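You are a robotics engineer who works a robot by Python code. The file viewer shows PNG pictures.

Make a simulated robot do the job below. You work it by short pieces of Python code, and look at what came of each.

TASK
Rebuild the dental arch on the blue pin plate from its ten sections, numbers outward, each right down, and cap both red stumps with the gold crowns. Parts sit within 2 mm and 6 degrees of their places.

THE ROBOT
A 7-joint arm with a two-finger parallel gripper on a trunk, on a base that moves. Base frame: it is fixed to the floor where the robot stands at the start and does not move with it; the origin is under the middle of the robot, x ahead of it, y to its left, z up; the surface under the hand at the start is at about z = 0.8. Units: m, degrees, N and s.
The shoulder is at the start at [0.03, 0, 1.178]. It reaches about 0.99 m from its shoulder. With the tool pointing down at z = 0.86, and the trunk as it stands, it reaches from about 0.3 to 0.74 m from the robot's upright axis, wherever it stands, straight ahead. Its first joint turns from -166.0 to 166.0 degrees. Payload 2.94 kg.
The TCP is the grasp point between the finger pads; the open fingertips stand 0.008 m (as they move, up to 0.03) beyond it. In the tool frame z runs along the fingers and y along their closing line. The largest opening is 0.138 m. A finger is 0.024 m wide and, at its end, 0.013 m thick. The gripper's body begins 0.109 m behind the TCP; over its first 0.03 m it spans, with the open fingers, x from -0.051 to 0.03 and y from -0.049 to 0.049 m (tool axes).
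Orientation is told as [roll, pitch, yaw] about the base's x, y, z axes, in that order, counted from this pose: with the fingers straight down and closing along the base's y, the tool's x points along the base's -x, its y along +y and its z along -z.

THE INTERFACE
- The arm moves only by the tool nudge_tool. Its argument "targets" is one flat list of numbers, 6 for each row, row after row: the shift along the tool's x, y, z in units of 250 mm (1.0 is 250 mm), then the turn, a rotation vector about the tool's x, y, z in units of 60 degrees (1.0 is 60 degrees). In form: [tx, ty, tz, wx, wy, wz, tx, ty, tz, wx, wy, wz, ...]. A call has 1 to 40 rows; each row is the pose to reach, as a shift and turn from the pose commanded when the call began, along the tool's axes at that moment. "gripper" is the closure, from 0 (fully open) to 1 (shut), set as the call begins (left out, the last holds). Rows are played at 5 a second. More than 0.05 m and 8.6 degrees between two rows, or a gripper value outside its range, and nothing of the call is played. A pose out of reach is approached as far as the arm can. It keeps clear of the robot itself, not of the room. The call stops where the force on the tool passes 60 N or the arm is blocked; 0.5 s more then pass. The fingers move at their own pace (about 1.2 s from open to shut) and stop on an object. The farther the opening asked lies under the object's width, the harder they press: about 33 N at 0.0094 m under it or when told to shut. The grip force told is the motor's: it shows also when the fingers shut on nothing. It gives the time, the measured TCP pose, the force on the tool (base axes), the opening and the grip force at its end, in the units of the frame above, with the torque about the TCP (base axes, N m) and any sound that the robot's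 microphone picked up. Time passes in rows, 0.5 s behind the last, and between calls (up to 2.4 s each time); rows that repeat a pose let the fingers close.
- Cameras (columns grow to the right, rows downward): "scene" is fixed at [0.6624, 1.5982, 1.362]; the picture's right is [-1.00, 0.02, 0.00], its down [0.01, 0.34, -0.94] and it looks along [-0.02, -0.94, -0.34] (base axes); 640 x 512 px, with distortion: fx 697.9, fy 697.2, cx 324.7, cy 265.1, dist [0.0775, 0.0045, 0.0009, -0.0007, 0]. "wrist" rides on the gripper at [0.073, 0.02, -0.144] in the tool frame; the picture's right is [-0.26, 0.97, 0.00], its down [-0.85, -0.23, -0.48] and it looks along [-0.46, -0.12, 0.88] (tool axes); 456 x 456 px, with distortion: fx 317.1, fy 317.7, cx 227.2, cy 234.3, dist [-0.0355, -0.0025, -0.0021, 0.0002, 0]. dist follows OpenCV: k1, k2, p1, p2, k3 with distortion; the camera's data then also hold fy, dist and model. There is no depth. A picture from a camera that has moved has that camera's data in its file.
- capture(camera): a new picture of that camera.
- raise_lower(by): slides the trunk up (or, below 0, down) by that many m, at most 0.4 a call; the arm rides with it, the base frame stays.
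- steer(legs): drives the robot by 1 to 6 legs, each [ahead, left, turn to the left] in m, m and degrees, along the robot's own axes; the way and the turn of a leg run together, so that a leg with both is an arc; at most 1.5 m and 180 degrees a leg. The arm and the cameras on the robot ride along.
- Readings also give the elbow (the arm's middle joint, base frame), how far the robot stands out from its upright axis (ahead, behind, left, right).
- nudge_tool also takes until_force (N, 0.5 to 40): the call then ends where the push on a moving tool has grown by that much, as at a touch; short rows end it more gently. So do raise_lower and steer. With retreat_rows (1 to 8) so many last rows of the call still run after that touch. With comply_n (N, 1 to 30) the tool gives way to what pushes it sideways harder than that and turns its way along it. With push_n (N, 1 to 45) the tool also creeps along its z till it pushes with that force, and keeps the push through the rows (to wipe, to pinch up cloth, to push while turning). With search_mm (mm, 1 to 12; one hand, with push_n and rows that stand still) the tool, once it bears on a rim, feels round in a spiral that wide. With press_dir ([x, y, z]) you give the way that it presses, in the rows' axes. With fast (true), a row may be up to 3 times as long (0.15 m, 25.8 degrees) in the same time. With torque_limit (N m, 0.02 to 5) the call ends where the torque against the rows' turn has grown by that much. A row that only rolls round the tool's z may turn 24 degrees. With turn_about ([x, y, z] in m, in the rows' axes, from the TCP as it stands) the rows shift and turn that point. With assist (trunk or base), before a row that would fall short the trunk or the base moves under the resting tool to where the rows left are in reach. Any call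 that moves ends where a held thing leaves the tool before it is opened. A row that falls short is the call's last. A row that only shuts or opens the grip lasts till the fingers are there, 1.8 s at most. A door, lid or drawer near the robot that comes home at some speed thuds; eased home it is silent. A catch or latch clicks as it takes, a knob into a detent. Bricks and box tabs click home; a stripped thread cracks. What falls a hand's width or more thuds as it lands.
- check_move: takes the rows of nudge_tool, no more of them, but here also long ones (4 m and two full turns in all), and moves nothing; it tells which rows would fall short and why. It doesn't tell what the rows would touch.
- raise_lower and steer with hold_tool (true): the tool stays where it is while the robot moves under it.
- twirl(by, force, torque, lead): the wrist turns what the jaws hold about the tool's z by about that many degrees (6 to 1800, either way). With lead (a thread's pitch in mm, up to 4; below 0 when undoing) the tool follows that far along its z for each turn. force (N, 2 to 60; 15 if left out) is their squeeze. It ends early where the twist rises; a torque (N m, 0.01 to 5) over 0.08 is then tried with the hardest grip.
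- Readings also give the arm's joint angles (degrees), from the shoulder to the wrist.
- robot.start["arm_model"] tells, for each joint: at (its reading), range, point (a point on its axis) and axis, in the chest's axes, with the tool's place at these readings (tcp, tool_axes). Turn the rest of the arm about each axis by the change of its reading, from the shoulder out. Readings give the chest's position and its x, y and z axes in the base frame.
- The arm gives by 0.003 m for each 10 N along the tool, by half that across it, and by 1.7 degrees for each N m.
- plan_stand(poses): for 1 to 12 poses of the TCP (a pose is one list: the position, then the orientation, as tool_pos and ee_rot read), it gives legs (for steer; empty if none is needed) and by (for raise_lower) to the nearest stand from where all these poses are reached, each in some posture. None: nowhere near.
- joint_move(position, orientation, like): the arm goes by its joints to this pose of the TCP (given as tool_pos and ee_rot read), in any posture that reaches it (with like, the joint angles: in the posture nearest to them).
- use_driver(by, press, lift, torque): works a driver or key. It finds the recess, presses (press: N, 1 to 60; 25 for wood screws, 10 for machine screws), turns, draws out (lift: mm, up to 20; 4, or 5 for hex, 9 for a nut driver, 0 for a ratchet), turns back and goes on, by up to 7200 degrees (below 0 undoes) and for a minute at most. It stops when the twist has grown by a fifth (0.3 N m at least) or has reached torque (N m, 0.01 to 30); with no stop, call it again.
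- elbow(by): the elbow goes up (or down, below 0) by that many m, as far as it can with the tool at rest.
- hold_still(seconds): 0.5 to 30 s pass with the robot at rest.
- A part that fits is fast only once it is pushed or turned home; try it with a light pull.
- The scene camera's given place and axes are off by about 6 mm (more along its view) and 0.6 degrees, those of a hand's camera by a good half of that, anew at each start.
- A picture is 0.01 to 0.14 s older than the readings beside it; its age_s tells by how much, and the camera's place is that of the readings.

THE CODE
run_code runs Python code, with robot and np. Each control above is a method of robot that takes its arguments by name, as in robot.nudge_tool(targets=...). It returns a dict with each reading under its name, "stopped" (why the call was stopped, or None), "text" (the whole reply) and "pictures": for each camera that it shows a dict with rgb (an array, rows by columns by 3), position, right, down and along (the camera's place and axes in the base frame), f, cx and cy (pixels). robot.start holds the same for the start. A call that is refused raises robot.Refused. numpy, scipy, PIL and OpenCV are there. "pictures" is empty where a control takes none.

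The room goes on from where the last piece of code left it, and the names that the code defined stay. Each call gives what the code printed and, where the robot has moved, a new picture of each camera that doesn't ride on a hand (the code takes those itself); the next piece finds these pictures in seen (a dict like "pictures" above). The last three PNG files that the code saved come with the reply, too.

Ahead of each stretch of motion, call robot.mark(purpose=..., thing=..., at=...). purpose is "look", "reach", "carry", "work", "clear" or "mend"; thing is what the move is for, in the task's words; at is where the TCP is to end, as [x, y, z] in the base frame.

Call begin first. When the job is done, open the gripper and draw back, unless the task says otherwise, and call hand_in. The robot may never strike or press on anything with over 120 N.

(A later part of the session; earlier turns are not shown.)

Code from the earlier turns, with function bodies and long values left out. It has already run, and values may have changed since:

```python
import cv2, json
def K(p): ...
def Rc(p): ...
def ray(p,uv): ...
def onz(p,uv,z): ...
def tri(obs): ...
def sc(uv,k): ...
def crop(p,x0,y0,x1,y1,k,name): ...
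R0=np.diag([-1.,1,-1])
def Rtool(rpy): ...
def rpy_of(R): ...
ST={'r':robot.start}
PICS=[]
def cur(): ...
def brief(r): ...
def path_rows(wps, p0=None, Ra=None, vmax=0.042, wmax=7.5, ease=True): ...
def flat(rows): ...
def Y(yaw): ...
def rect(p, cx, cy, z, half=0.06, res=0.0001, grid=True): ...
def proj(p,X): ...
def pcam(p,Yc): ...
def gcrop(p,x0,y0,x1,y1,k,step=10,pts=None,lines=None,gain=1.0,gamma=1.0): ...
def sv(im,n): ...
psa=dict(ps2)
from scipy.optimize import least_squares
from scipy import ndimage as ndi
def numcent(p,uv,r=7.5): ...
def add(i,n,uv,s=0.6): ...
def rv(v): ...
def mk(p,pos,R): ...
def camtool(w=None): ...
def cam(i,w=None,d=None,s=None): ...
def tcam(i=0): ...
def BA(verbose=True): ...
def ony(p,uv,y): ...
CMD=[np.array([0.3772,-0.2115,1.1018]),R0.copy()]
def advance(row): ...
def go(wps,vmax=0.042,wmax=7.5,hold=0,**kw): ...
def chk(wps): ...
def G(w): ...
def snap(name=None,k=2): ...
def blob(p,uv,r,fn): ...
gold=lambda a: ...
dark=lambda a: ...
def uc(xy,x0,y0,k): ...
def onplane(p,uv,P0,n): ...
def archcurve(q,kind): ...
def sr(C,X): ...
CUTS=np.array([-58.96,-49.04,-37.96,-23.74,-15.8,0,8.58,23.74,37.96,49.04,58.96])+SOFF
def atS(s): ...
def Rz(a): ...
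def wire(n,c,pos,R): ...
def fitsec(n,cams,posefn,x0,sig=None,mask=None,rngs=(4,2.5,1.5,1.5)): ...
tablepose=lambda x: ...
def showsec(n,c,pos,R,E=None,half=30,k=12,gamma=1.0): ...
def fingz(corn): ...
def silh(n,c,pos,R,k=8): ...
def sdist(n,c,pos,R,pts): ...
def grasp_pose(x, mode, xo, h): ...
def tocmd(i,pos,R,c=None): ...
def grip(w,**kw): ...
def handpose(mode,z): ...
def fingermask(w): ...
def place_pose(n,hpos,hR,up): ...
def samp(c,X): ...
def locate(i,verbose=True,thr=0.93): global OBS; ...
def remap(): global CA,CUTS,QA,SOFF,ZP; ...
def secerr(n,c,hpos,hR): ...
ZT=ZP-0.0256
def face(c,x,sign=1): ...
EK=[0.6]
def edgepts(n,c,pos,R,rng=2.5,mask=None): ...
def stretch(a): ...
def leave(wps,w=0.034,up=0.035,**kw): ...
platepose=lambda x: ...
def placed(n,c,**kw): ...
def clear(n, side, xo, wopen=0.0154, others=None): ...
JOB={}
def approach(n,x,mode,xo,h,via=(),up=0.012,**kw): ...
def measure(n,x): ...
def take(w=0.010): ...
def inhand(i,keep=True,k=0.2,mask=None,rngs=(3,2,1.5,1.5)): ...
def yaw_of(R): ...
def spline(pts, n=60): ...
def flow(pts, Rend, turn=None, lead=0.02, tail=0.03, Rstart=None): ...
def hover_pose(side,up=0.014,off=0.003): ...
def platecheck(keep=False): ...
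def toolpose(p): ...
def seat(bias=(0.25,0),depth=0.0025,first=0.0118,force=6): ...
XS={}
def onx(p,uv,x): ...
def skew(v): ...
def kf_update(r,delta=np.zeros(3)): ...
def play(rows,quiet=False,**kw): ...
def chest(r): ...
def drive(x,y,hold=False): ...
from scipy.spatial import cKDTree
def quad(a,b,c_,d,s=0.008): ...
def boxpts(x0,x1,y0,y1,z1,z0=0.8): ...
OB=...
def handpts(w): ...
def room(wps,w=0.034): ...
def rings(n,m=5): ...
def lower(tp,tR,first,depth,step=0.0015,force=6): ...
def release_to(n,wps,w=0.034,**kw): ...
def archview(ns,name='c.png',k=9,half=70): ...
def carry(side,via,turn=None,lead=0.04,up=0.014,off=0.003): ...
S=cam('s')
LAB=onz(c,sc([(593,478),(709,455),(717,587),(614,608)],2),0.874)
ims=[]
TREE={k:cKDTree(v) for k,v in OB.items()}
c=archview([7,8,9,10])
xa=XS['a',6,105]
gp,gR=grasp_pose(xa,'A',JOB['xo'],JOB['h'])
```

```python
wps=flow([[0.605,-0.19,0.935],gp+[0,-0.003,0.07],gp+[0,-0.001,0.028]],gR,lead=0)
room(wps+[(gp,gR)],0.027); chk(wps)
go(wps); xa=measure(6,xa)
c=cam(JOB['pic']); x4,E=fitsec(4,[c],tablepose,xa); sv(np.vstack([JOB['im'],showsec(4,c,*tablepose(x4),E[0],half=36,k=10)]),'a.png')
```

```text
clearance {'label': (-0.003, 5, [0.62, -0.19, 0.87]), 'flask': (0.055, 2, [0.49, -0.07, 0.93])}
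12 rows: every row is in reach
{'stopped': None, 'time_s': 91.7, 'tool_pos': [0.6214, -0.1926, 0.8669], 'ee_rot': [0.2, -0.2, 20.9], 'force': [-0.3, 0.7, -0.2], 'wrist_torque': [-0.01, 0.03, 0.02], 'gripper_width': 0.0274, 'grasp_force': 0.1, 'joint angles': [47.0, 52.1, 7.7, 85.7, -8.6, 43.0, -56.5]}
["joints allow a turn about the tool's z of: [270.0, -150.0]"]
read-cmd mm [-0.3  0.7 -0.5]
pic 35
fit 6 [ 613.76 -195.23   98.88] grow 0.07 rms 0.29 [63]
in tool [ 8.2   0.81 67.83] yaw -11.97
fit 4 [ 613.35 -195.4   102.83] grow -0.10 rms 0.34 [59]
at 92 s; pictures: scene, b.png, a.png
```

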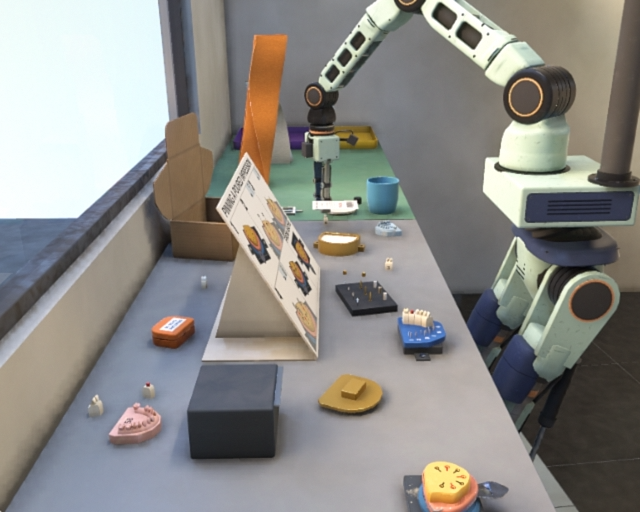

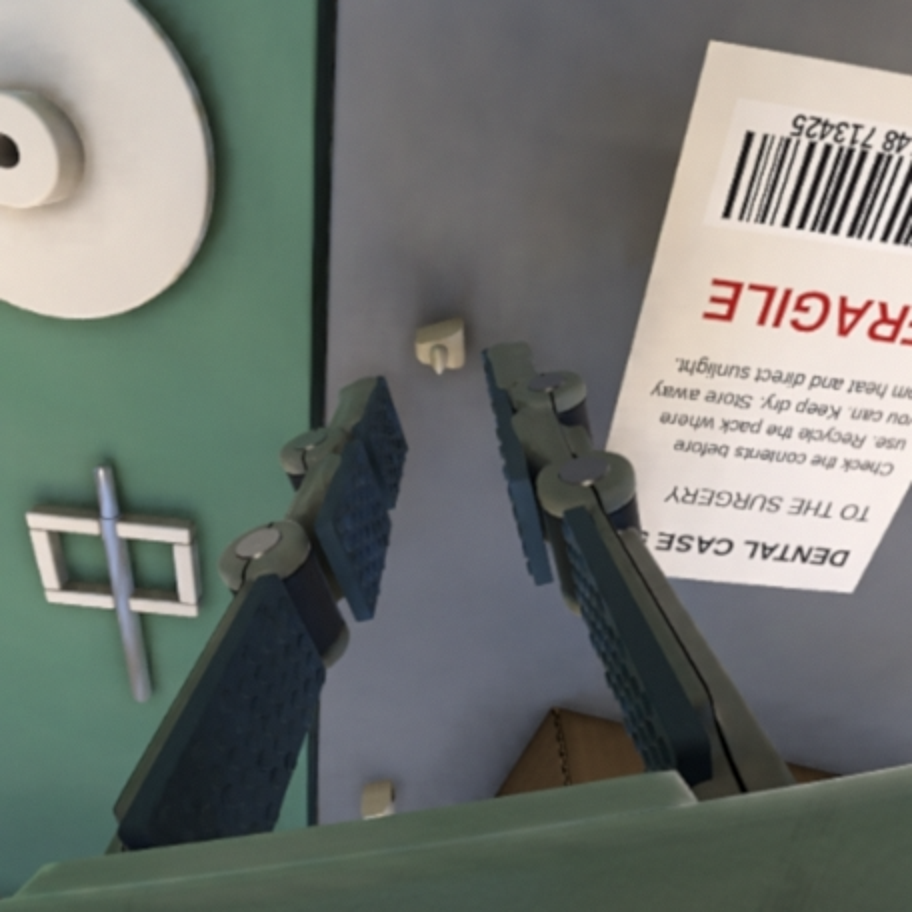

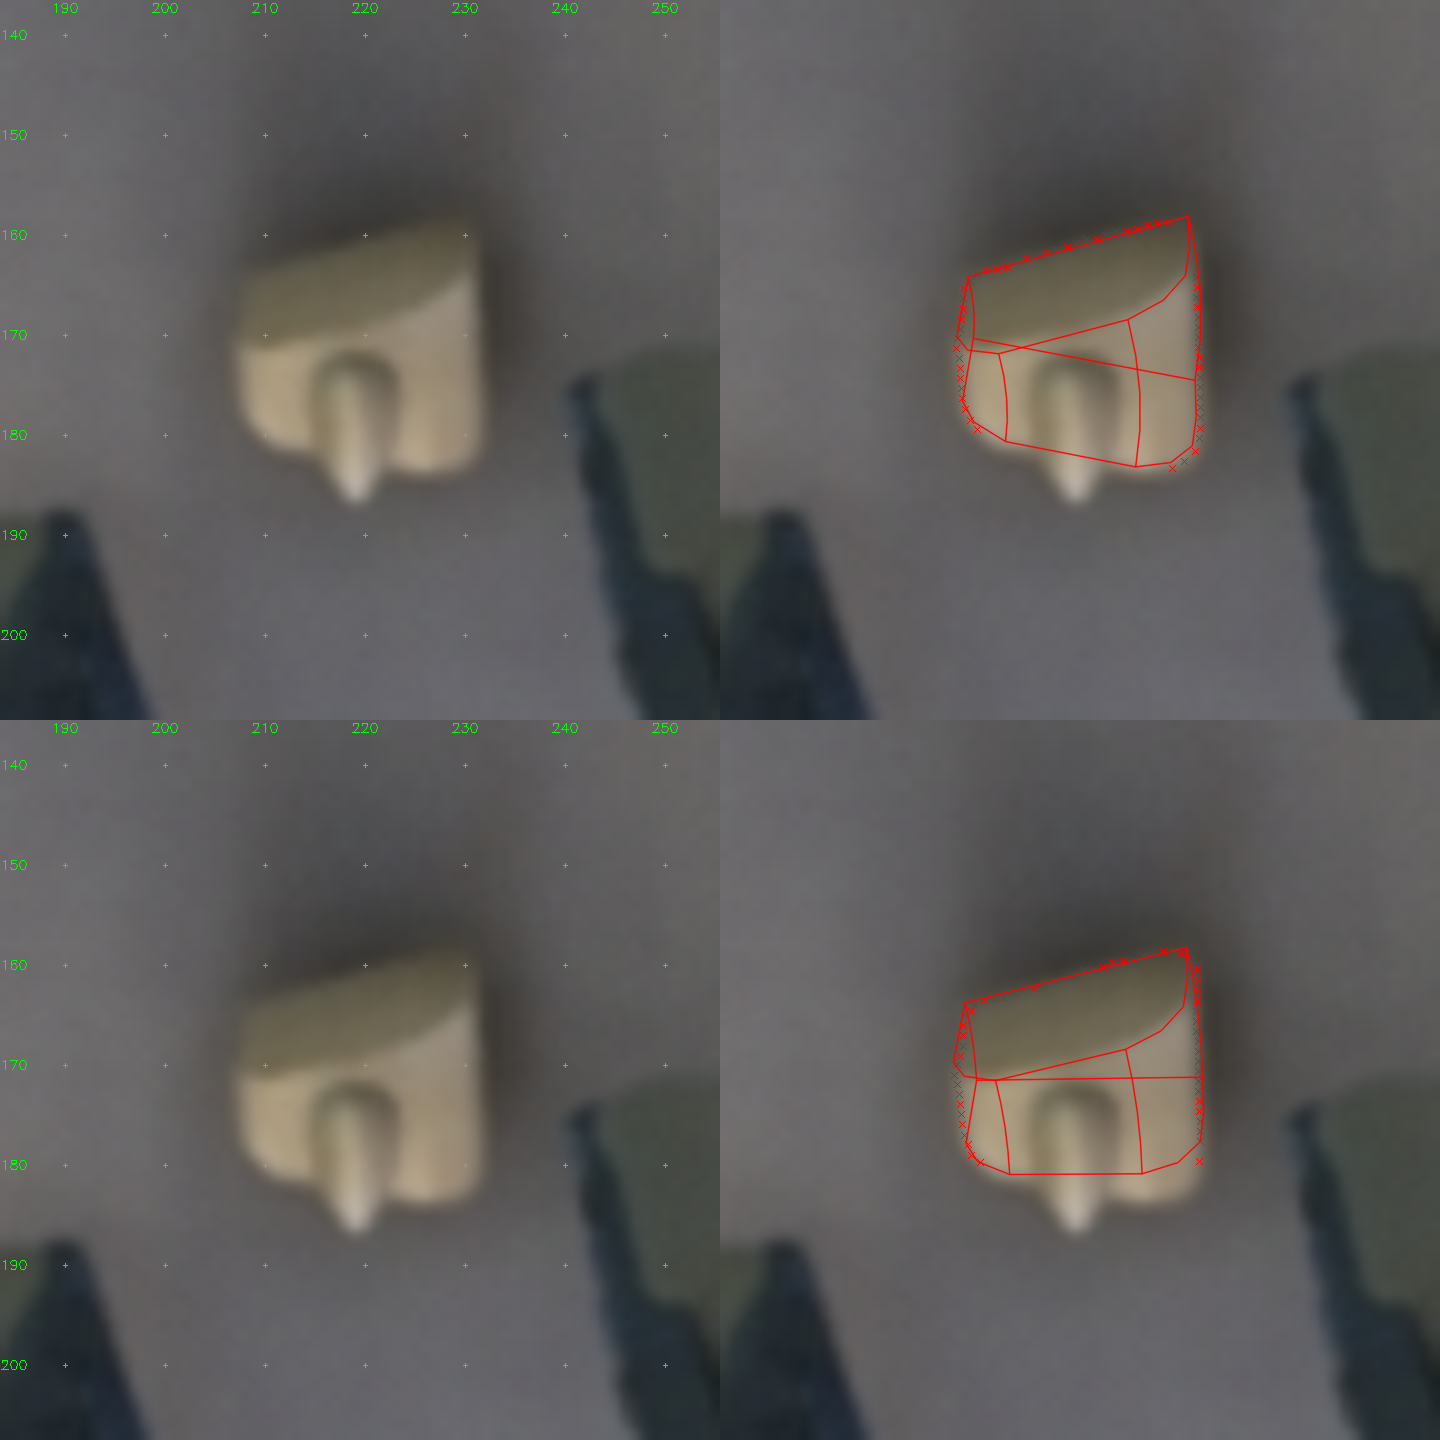

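```python
JOB['xo']=0.0093
gp,gR=grasp_pose(xa,'A',JOB['xo'],JOB['h']); tp,tR=tocmd(JOB['pic'],gp,gR)
r=go([(tp+[0,-0.0005,0.008],tR)],vmax=0.006,wmax=4,gripper=G(0.023),until_force=4)
xa=measure(6,xa)
if not r['stopped']: take(w=0.0098)
```

```text
{'stopped': None, 'time_s': 93.1, 'tool_pos': [0.6227, -0.1943, 0.8479], 'ee_rot': [-0.3, 0.0, 9.0], 'force': [0.1, 0.3, -0.6], 'wrist_torque': [-0.02, -0.02, -0.01], 'gripper_width': 0.0234, 'grasp_force': 0.1, 'joint angles': [44.6, 54.1, 4.5, 85.0, -5.7, 41.0, -46.3]}
["joints allow a turn about the tool's z of: [260.0, -160.0]"]
read-cmd mm [-0.3  0.1 -0.3]
pic 36
fit 6 [ 612.68 -195.38   99.97] grow -0.25 rms 0.43 [61]
in tool [10.25  0.63 48.66] yaw 1.09
pic 37
{'stopped': None, 'time_s': 94.7, 'tool_pos': [0.6229, -0.1946, 0.839], 'ee_rot': [-0.1, 0.0, 9.9], 'force': [0.1, 0.5, 3.0], 'wrist_torque': [0.03, 0.04, 0.0], 'gripper_width': 0.0149, 'grasp_force': 13.1, 'joint angles': [44.8, 54.9, 4.6, 84.9, -6.0, 40.3, -47.0]}
['mean force: [-0.19, -0.11, 0.84]', "joints allow a turn about the tool's z of: [260.0, -160.0]"]
read-cmd mm [ 0.8 -0.8 -0.9]
pic 38
z in hand 0.040343580461568274
fit 6 [9.67 0.12 0.27] grow -0.94 rms 0.34 [42]
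at 95 s; pictures: scene, b.png, a.png
```

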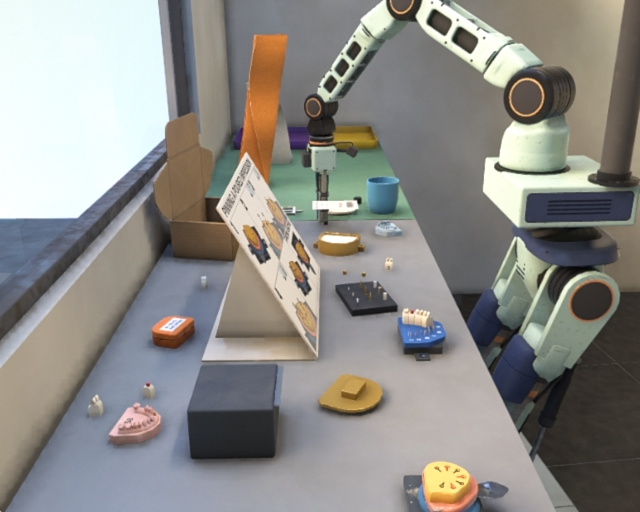

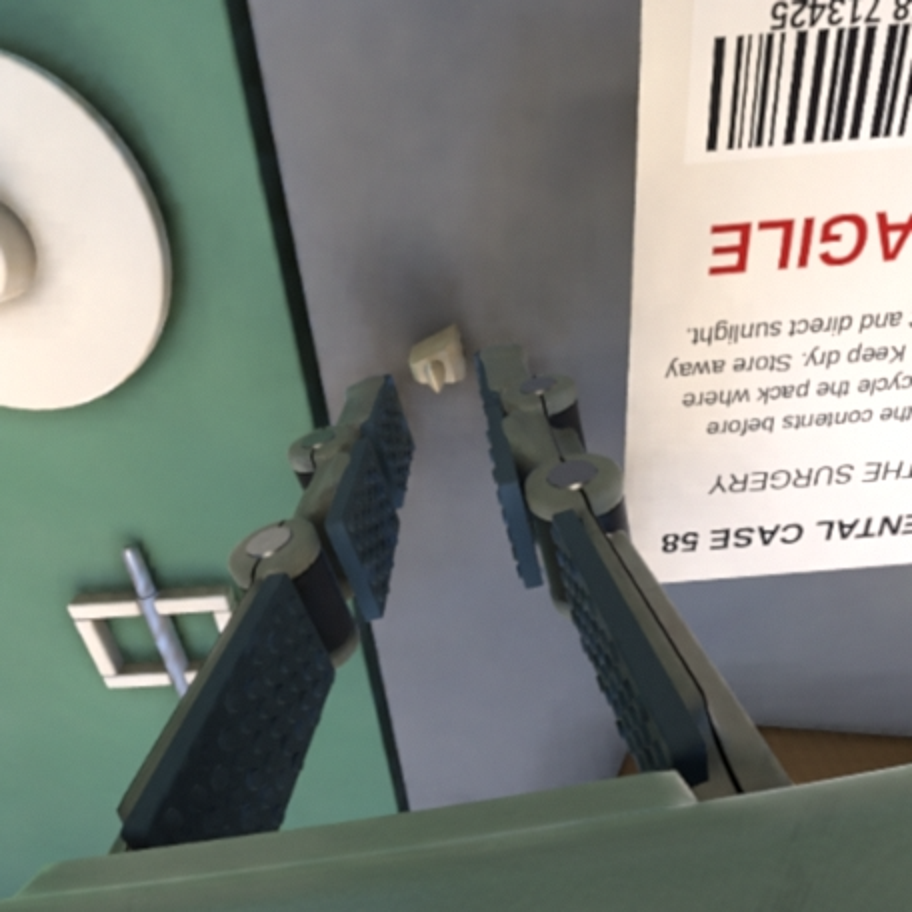

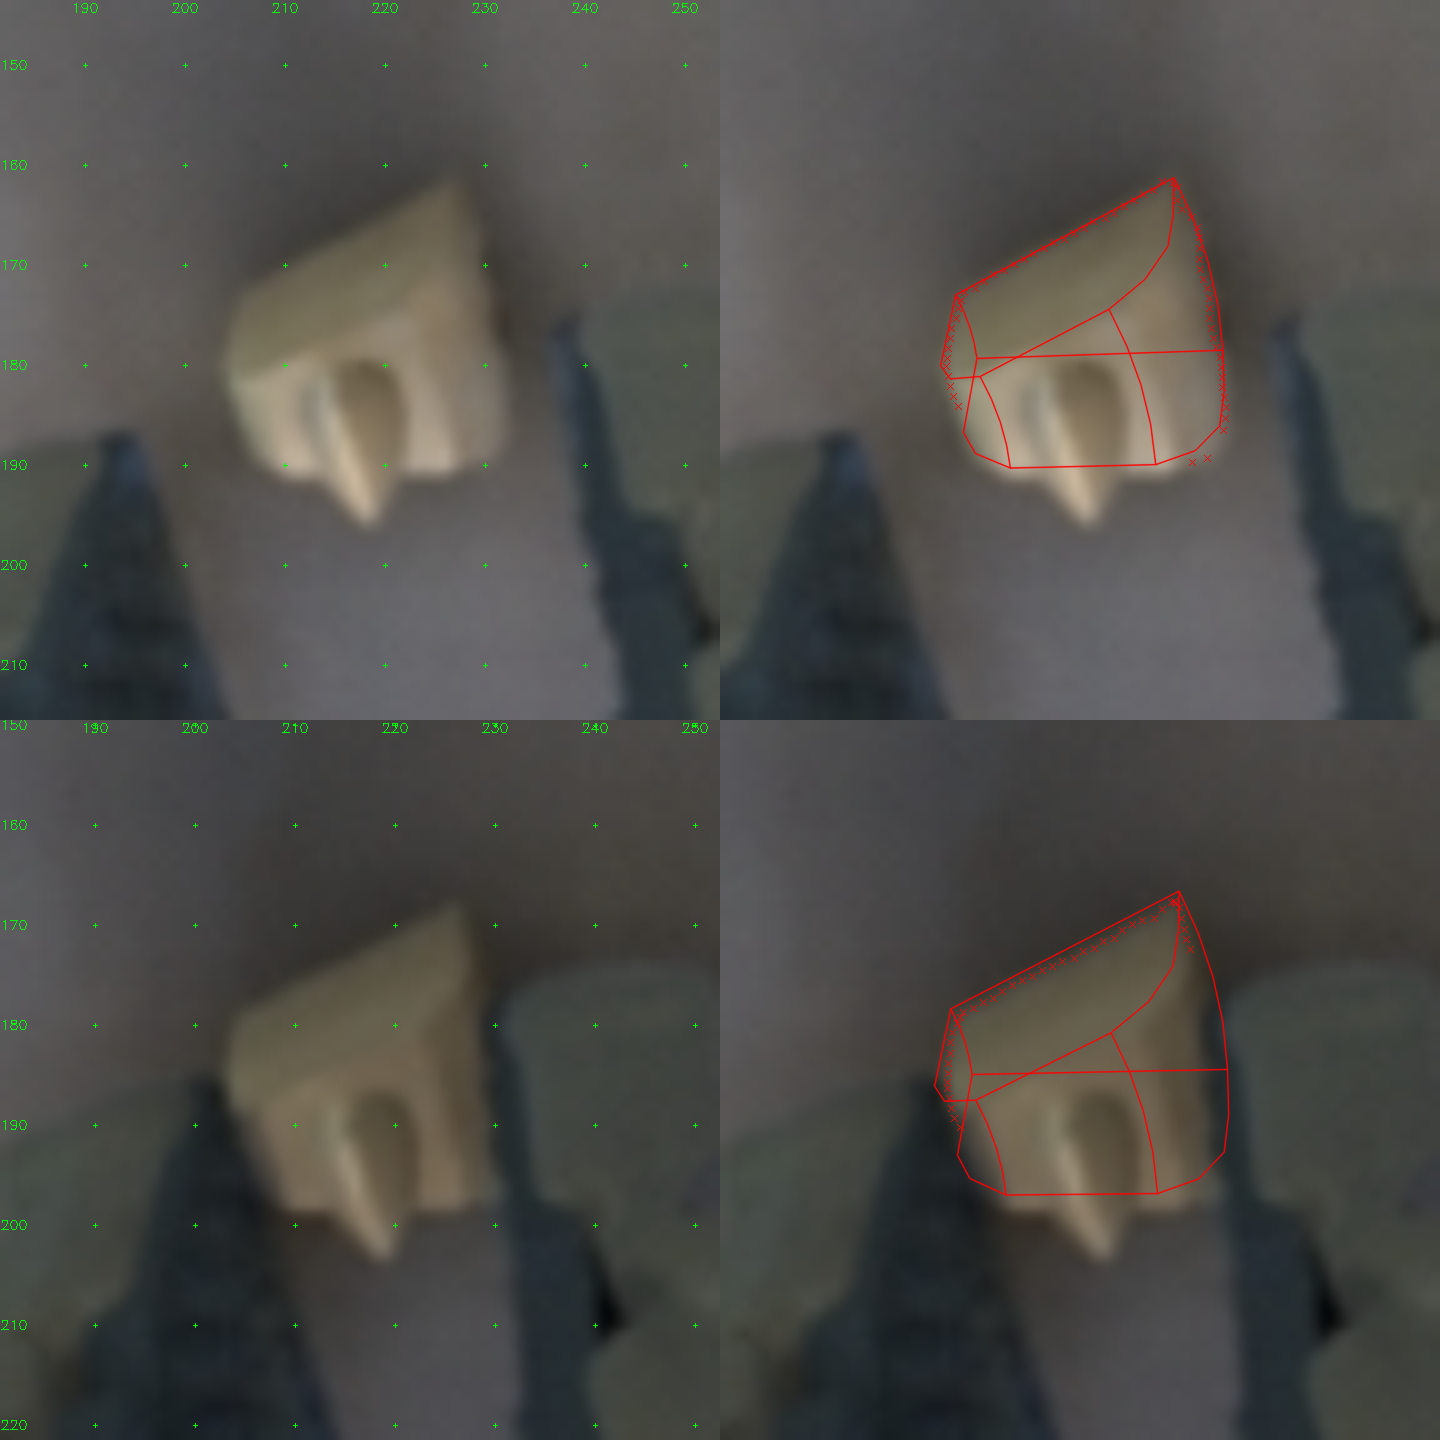

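```python
def toothhull(n,c,pos,R):
    L=(CUTS[n]-CUTS[n-1])/2000; hw={1:.0052,10:.0052,2:.003,9:.003,3:.004,8:.004,4:.003,5:.003,6:.0022,7:.003}[n]
    if n in (2,9): L=0.003
    top=0.0235 if n in(2,9) else 0.0255 if n in(1,10) else 0.027 if n in(3,8) else 0.029
    P=[[a*hw,b*L,0.02] for a in(-1,1) for b in(-1,1)]+[[a*hw*(0.3 if n in(4,5,6,7) else 0.8),b*L*0.9,top] for a in(-1,1) for b in(-1,1)]
    return cv2.convexHull(proj(c,np.array(P)@R.T+pos).astype(np.float32))
def edgepts(n,c,pos,R,rng=2.5,mask=None):
    Cn=silh(n,c,pos,R); Sm=ndi.gaussian_filter1d(Cn,4,axis=0,mode='wrap'); T=np.roll(Sm,-2,0)-np.roll(Sm,2,0); T/=np.linalg.norm(T,axis=1)[:,None]
    N=np.c_[T[:,1],-T[:,0]]
    if ((Cn-Cn.mean(0))*N).sum()<0: N=-N
    th=toothhull(n,c,pos,R)
    img=c['rgb'].astype(np.float32); img=0.65*img[...,0]+0.35*img[...,1]-EK[0]*img[...,2]
    ts=np.arange(-rng-1,rng+1.01,0.1); out=[]
    for q,nn in zip(Cn[::8],N[::8]):
        if q.min()<2 or q[0]>img.shape[1]-3 or q[1]>img.shape[0]-3: continue
        if cv2.pointPolygonTest(th,(float(q[0]),float(q[1])),True)>-1: continue
        if mask is not None and not mask(q): continue
        X=q+ts[:,None]*nn; v=ndi.map_coordinates(img,[X[:,1],X[:,0]],order=1); g=-ndi.gaussian_filter1d(v,5,order=1)*10
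        g=g[10:-10]; j=np.argmax(g)
        if 0<j<len(g)-1 and g[j]>5-3*EK[0]: out.append(X[j+10])
    return np.array(out).reshape(-1,2)
def fitsec(n,cams,posefn,x0,sig=None,mask=None,rngs=(4,2.5,1.5,1.5)):
    x=np.array(x0,float); x0=x.copy()
    for rng in rngs:
        E=[edgepts(n,c,*posefn(x),rng,mask) for c in cams]
        def f(y):
            y=y-100; r=[sdist(n,c,*posefn(x+y[:-1]),e)-y[-1] for c,e in zip(cams,E)]+[[y[-1]-0.1]*12]
            if sig is not None: r.append((x+y[:-1]-x0)/sig)
            return np.concatenate(r)
        so=least_squares(f,np.zeros(len(x)+1)+100,loss='soft_l1',f_scale=0.3,diff_step=2e-4); x=x+so.x[:-1]-100
    print('fit',n,x.round(2),'grow %.2f rms %.2f'%(so.x[-1]-100,np.sqrt(np.mean(so.fun**2))),[len(e) for e in E]); return x,E
sv(inhand(38,k=0.3),'c.png')
del TREE['label']
carry(-1,[CMD[0]+[0,-0.002,0.105],[0.56,0.1,0.94]],lead=0.08,up=0.015)
```

```text
fit 6 [9.   0.77 0.1 ] grow 0.36 rms 0.40 [48]
clearance {}
22 rows: every row is in reach
{'stopped': None, 'time_s': 99.5, 'tool_pos': [0.4488, 0.5153, 0.8792], 'ee_rot': [0.0, -0.1, 103.5], 'force': [-0.1, 0.0, -0.8], 'wrist_torque': [0.0, 0.04, 0.0], 'gripper_width': 0.0144, 'grasp_force': 11.8, 'joint angles': [-31.5, 38.2, 25.1, 119.0, -32.3, 29.4, -22.6]}
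["joints allow a turn about the tool's z of: [280.0, -180.0]"]
read-cmd mm [-0.  -0.2 -0.6]
pic 39
numbers [(4, np.float64(0.989)), (6, np.float64(0.992)), (7, np.float64(0.981)), (8, np.float64(0.987)), (9, np.float64(0.983)), (10, np.float64(0.966))] dp [-0.14 -0.59 -0.52  0.02  0.03 -0.1 ] res px [ 0.04  0.02 -0.1   0.05 -0.07  0.03  0.   -0.03  0.04 -0.04  0.08 -0.03]
fit 6 [9.2  0.67 0.85] grow 0.31 rms 0.36 [45]
held [8.9963 0.7745 0.0993]
section off (out,along,up) mm [-0.04 -2.36 13.74] deg [-0.05  0.03 -0.17]
at 100 s; pictures: scene, c.png, b.png, a.png
```

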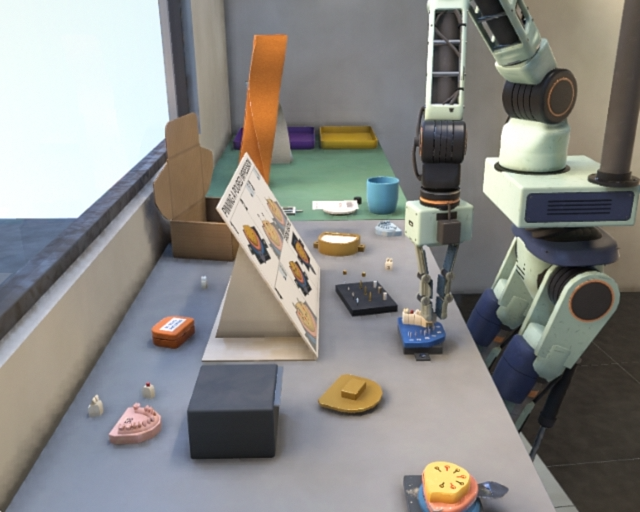

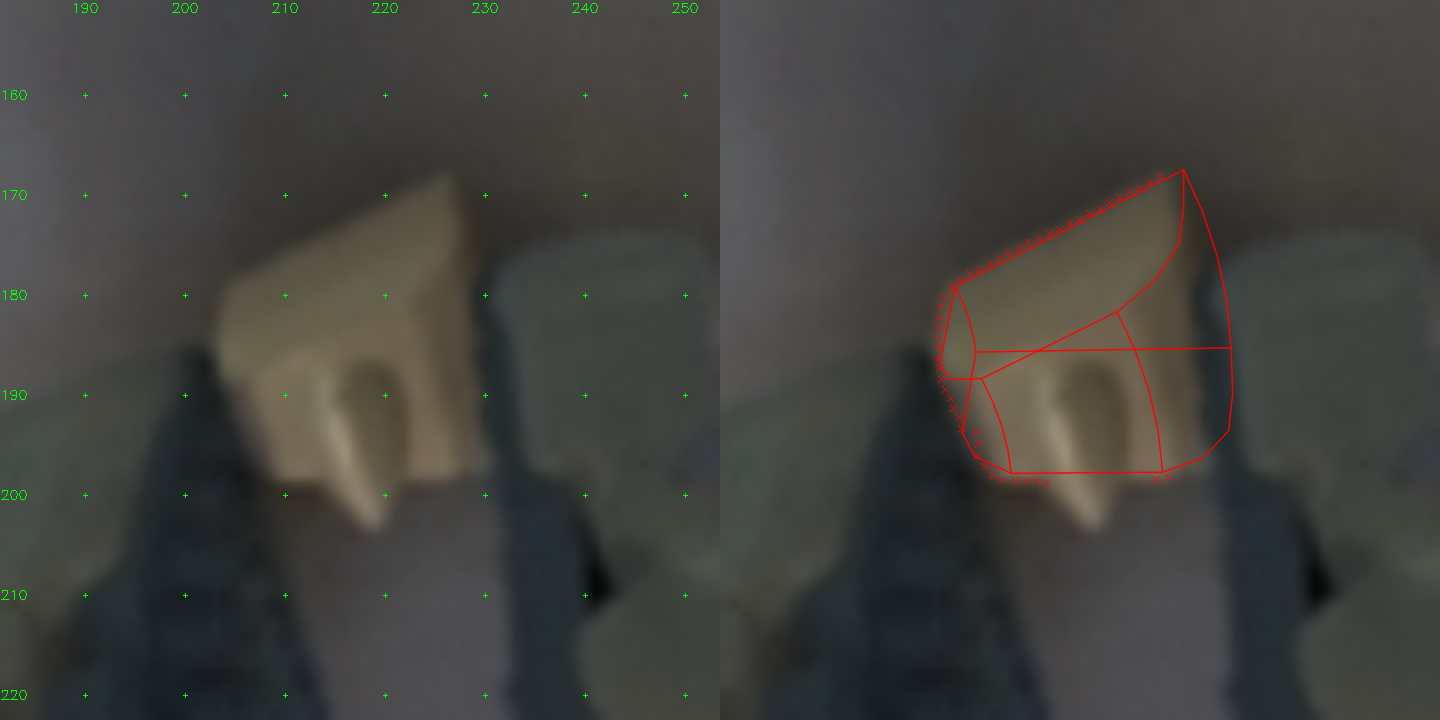

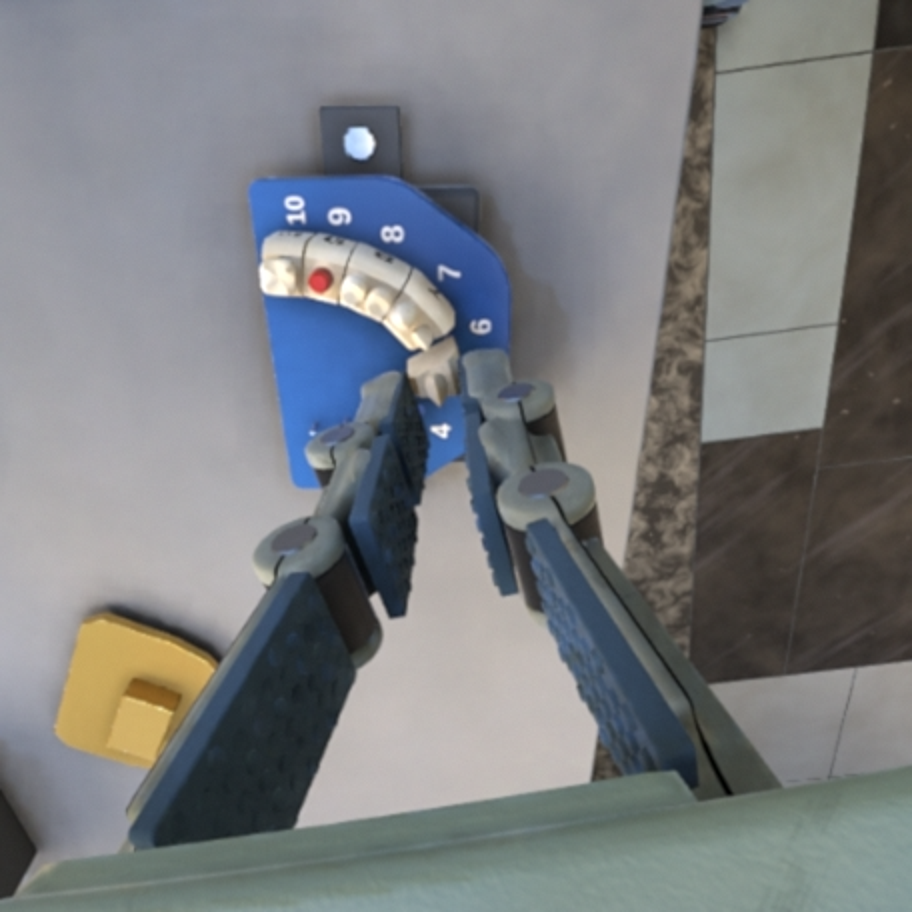

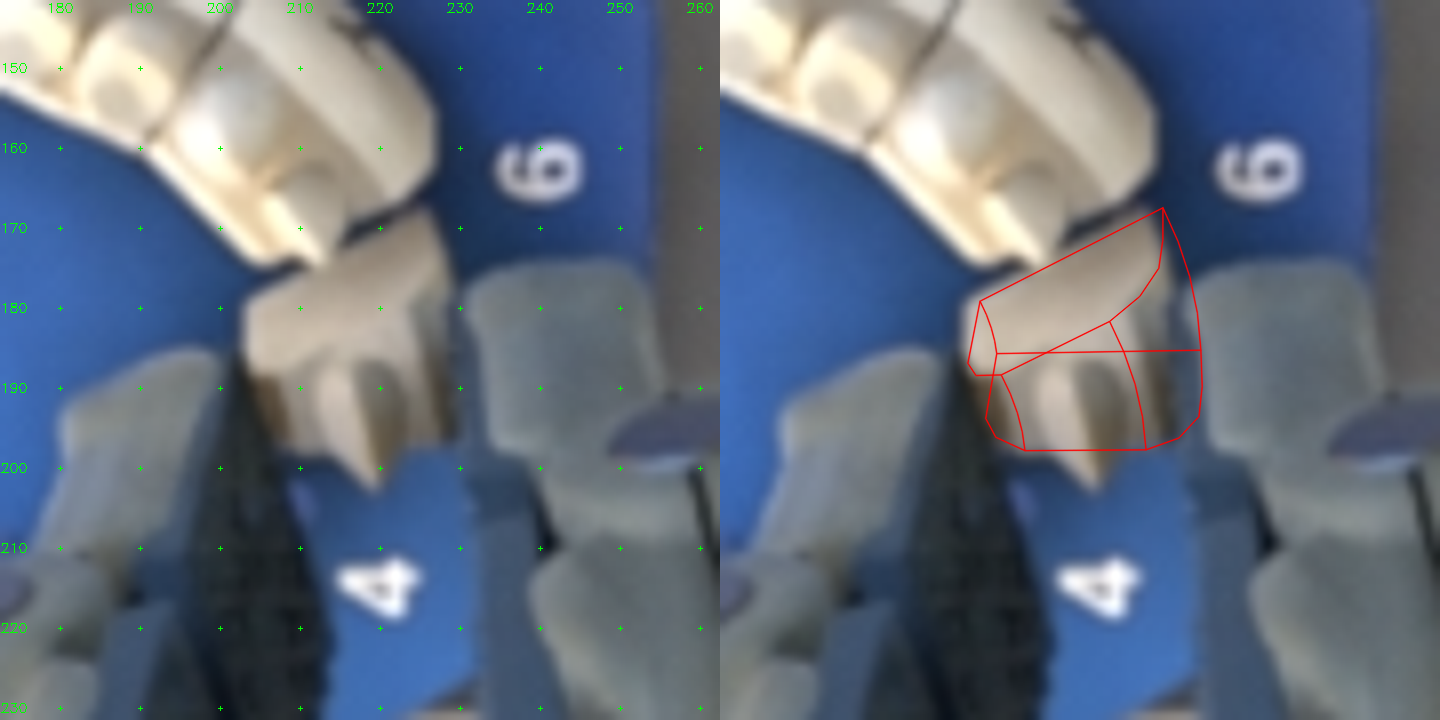

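```python
sv(np.hstack([gcrop(PICS[38],195,160,240,210,16,step=5,gain=1.7),gcrop(PICS[39],195,160,240,210,16,step=5)]),'a.png')
def hp6(mode):
    Rb=R0.T@Rz(90 if mode=='A' else -90)
    return lambda x:(np.array([x[0],x[1],x[3]])/1000,rv([x[4],x[5],0])@Rb@Rz(x[2]))
ims=[]
for i in (38,39):
    EK[0]=0.3; x,E=fitsec(6,[tcam(i)],hp6('A'),[9,0.4,0,40.3,0,0],sig=np.array([9,9,9,1,9,3])/0.3,mask=lambda q:not(q[0]>225 and q[1]>176),rngs=(2,1.5,1.5)); ims.append(showsec(6,tcam(i),*hp6('A')(x),E[0],half=25,k=14)[:,700:])
sv(np.hstack(ims),'b.png')
S=cam('s'); S['rgb']=seen['scene']['rgb']; c=cam(39); hp_,hR_=JOB['hp'](JOB['xh'])
sv(showsec(6,S,c['tp']+c['tR']@hp_,c['tR']@hR_,half=18,k=20),'c.png')
```

```text
fit 6 [ 8.43 -0.75 -0.94 42.25  5.47  2.75] grow 0.01 rms 0.40 [56]
fit 6 [ 8.99 -0.56 -1.38 41.08  5.29  2.77] grow 0.04 rms 0.26 [55]
at 100 s; pictures: a.png, b.png, c.png
```

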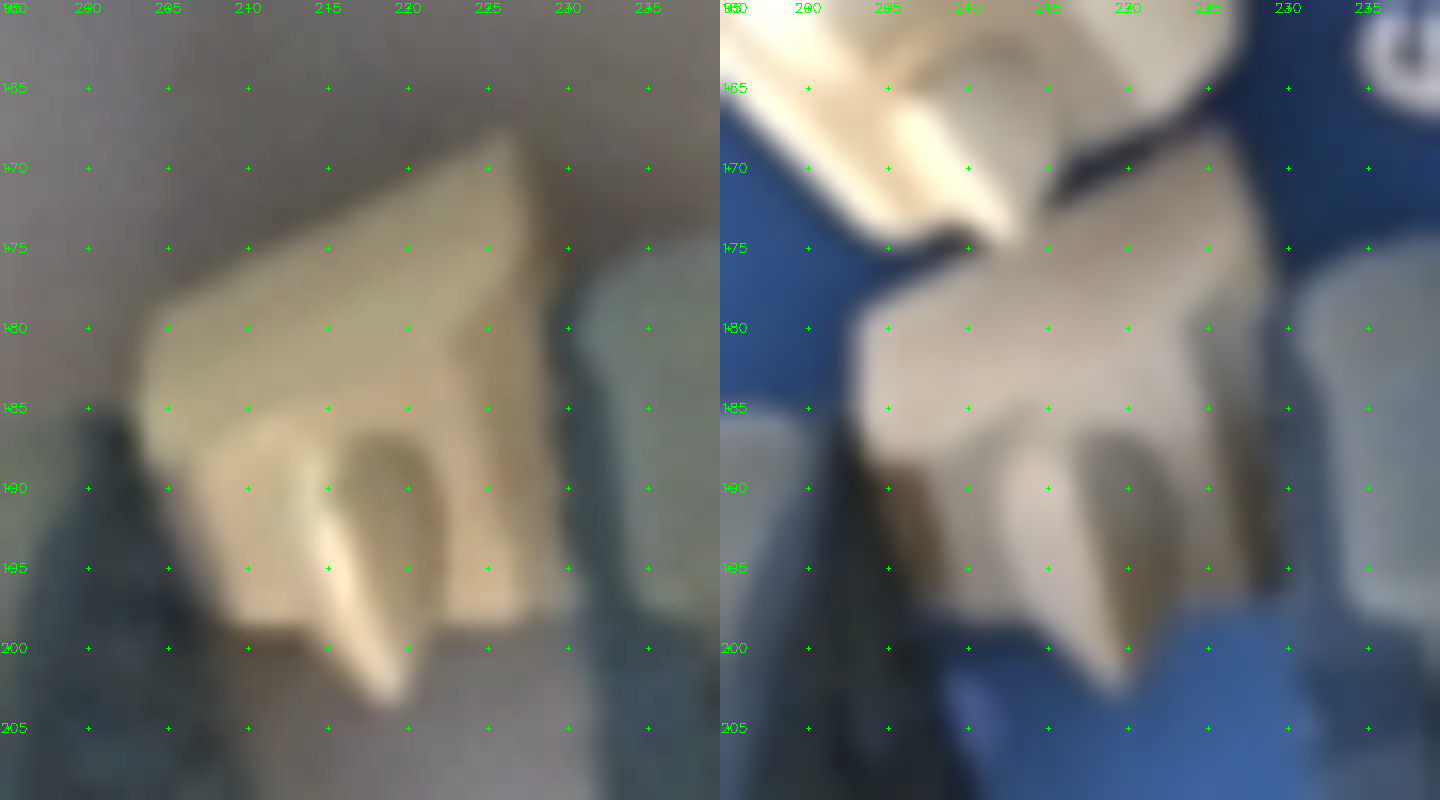

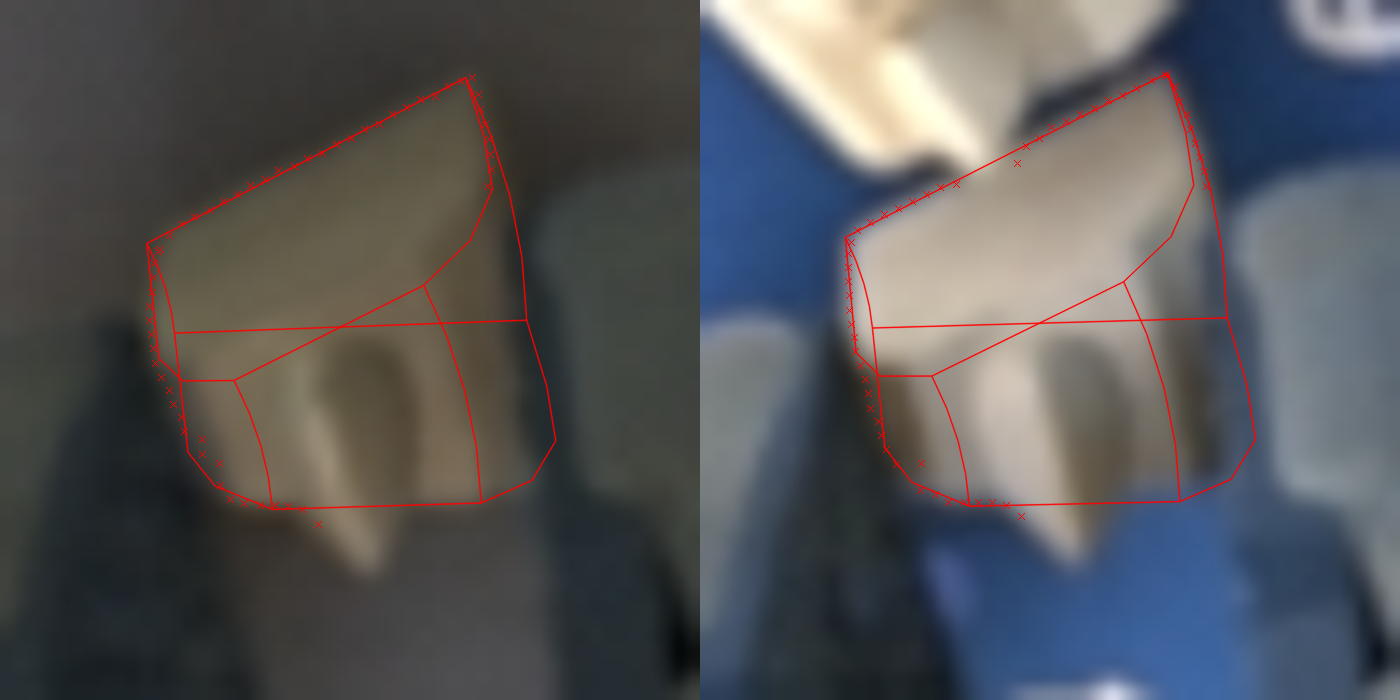

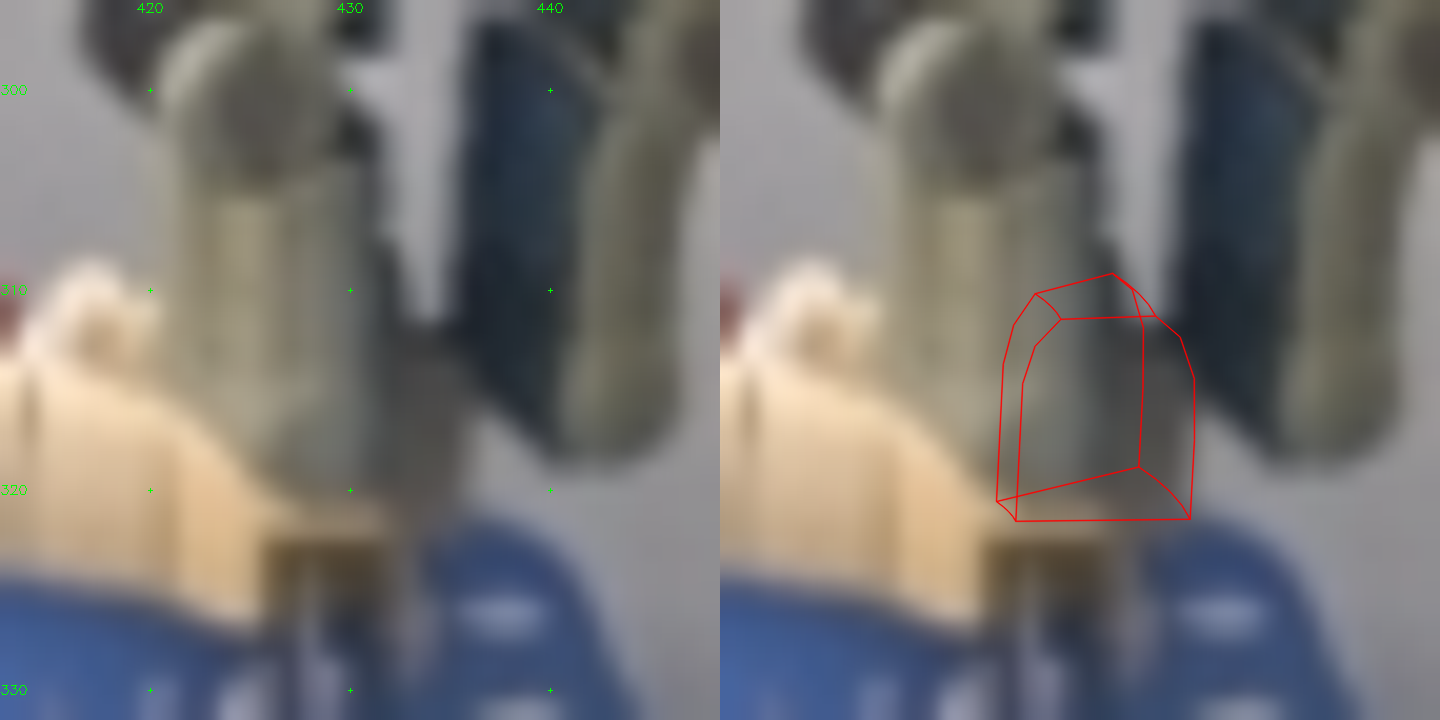

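```python
c=cam(36); pos,R=tablepose([612.68,-195.38,99.97])
KP=np.vstack([onz(c,[(205.3,172.8),(227.2,161.2)],ZT),onz(c,[(218.3,196.5)],ZT+0.0285),onz(c,[(211.5,191),(225,191)],ZT+0.019)]); KP=(KP-pos)@R; print(KP*1000)
for i,uv,vv in [(38,[(204.2,178.7),(226.6,167.3),(219,204)],(198.7,198.5)),(39,[(203,179.3),(225.6,166.9),(219.3,203.3)],(198.5,197.2))]:
    def f(x):
        p_,R_=hp6('A')(x); U=proj(tcam(),KP@R_.T+p_); return np.r_[(U[:3]-uv).ravel()/0.3,(U[3:,1]-vv)/0.3,(x[3]-(40.3 if i==38 else 41))/0.6,x[5]/1.5]
    so=least_squares(f,[9,0,0,40.5,0,0]); print(i,so.x.round(2),so.fun.round(1))
JOB['hp']=hp6('A'); JOB['xh']=so.x.copy()
def platecheck(keep=False):
    p=snap('b.png'); p['loaded']=np.abs(ST['r']['force']).max()>2; i=p['id']; c=locate(i); JOB['pic']=i; n=JOB['n']
    if len(JOB['xh'])==3:
        try: inhand(i,keep=keep,rngs=(1.5,1.5))
        except Exception as e: print('no fit',e)
    print('held',JOB['xh']); e=secerr(n,c,*JOB['hp'](JOB['xh']))
    sv(showsec(n,tcam(i),*JOB['hp'](JOB['xh']),half=45,k=8),'a.png'); return e
secerr(6,cam(39),*JOB['hp'](JOB['xh']))
if 1<so.x[4]<5 and abs(so.x[5])<3: seat(bias=(0.15,-0.1),first=0.012,depth=0.002,force=5)
```

```text
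[[-7.5312  2.2466  0.    ]
 [ 7.1289  5.407   0.    ]
 [-0.3202 -3.8571 28.5   ]
 [-4.3775 -3.2412 19.    ]
 [ 2.8537 -5.3102 19.    ]]
38 [ 9.22  0.06  0.19 40.42  1.76  0.05] [-0.8  1.   0.9 -0.3 -0.1  1.1 -1.3 -0.5  0.2  0. ]
39 [ 9.21 -0.5   2.14 40.98  3.07 -0.38] [ 0.3  0.6 -0.4 -0.4  0.1  0.5 -1.6  1.  -0.  -0.3]
section off (out,along,up) mm [-1.31 -2.14 13.1 ] deg [-0.36  3.11  1.87]
[0.4503 0.514  0.8666] [  3.1039   0.4364 101.8341]
{'stopped': "stopped in row 14: the force on the tool changed by as much as was asked; the commanded pose now lies on the row's line, as far along as the tool got", 'time_s': 103.0, 'tool_pos': [0.4501, 0.512, 0.8666], 'ee_rot': [3.0, 0.6, 101.8], 'force': [-0.3, -0.2, 0.1], 'wrist_torque': [0.01, 0.04, 0.01], 'gripper_width': 0.0144, 'grasp_force': 11.4, 'joint angles': [-29.8, 41.4, 26.0, 116.3, -30.4, 31.7, -24.3]}
["joints allow a turn about the tool's z of: [280.0, -180.0]", "stopped in row 14: the force on the tool changed by as much as was asked; the commanded pose now lies on the row's line, as far along as the tool got"]
read-cmd mm [0. 0. 0.]
rows 14
above seat mm -0.0
pic 40
numbers [(4, np.float64(0.988)), (7, np.float64(0.983)), (8, np.float64(0.978)), (9, np.float64(0.975)), (10, np.float64(0.955))] dp [ 0.02 -0.71  0.24 -0.    0.01 -0.02] res px [ 0.05  0.03 -0.04  0.04 -0.01  0.03  0.   -0.09  0.01 -0.01]
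held [ 9.2119 -0.5022  2.1437 40.9839  3.0741 -0.3751]
section off (out,along,up) mm [0.12 0.45 0.87] deg [ 0.08 -0.01  0.13]
at 103 s; pictures: scene, b.png, a.png
```

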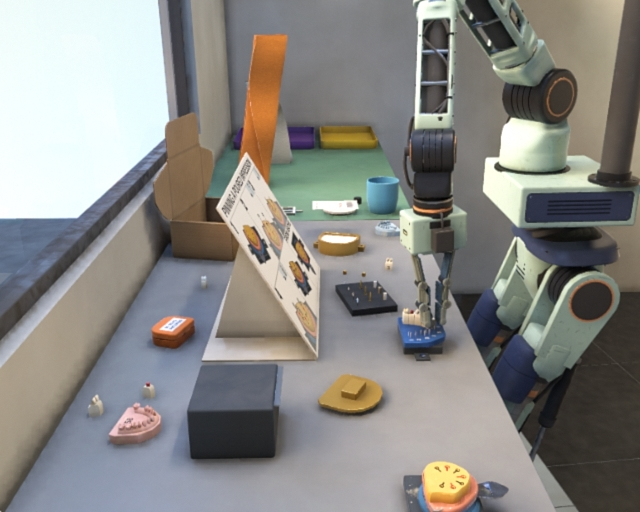

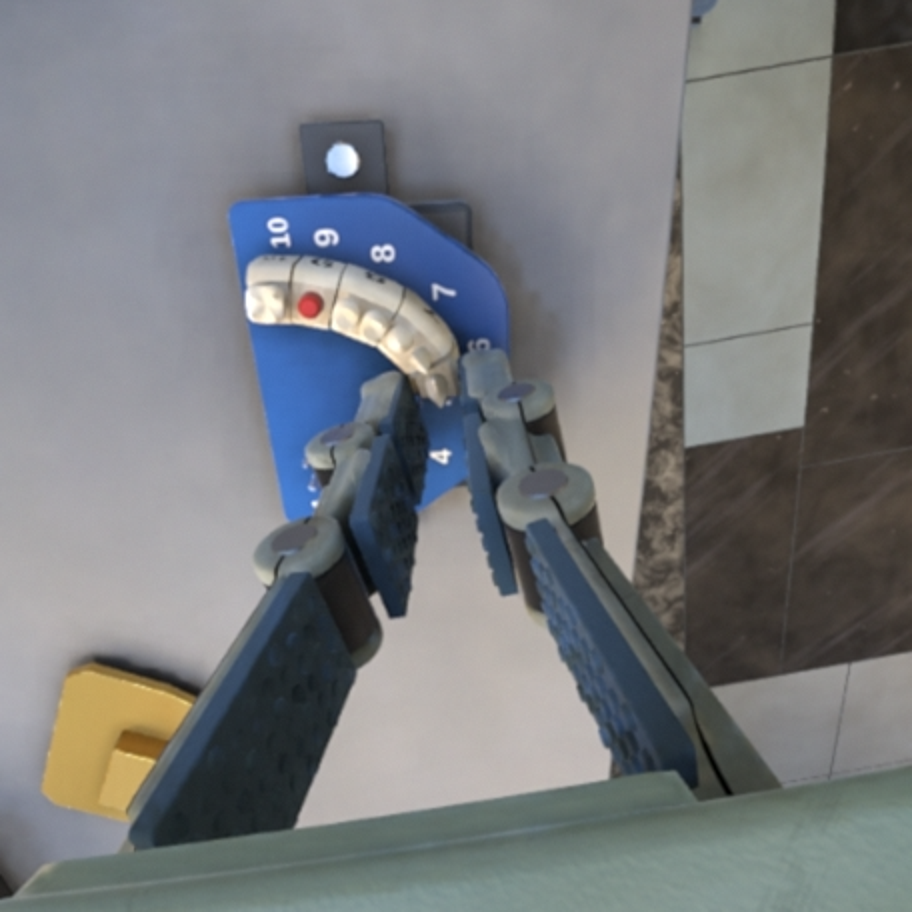

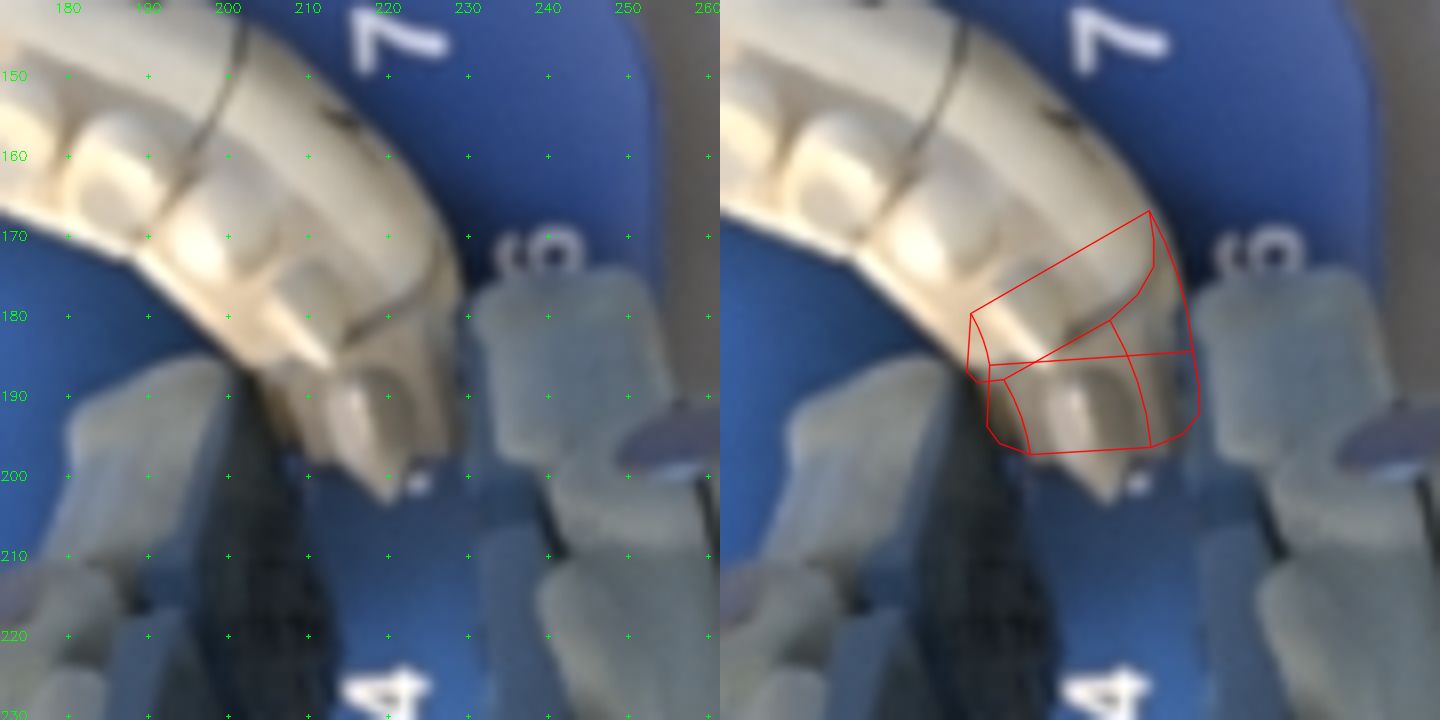

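```python
EK[0]=0.5; c=cam(28); xi5,E=fitsec(5,[c,cam(22)],tablepose,[969.5,709,-12]); sv(showsec(5,c,*tablepose(xi5),E[0],half=28,k=12),'a.png')
S=cam('s'); S['rgb']=psa['rgb']
L=[proj(S,[[x,y,z] for y in np.linspace(0.1,0.9,9)]) for x,z in[(1.0125,0.7992),(1.0125,0.96),(1.045,0.96)]]
sv(gcrop(S,0,150,200,512,3,step=20,lines=L),'b.png')
for P in ([0.6,1.2],[0.6,1.3],[0.7,1.2],[0.8,1.1],[0.85,0.95]): print(P,robot.plan_stand(poses=[P+[0.86,0,0,0]])['text'].replace('\n',' '))
print(ST['r']['robot x, y, heading'])
```

```text
fit 5 [969.97 708.87 -15.61] grow 0.18 rms 0.52 [66, 66]
[0.6, 1.2] legs: [[0.075, 0.6, 0.0]] by: 0.0
[0.6, 1.3] legs: [[0.0, 0.75, 0.0]] by: 0.0
[0.7, 1.2] legs: [[0.0, 0.75, 0.0]] by: 0.0
[0.8, 1.1] legs: [[0.075, 0.6, 0.0]] by: 0.0
[0.85, 0.95] legs: [[0.075, 0.6, 0.0]] by: 0.0
[0.1699, 0.1847, 0.4]
at 103 s; pictures: scene, a.png, b.png
```

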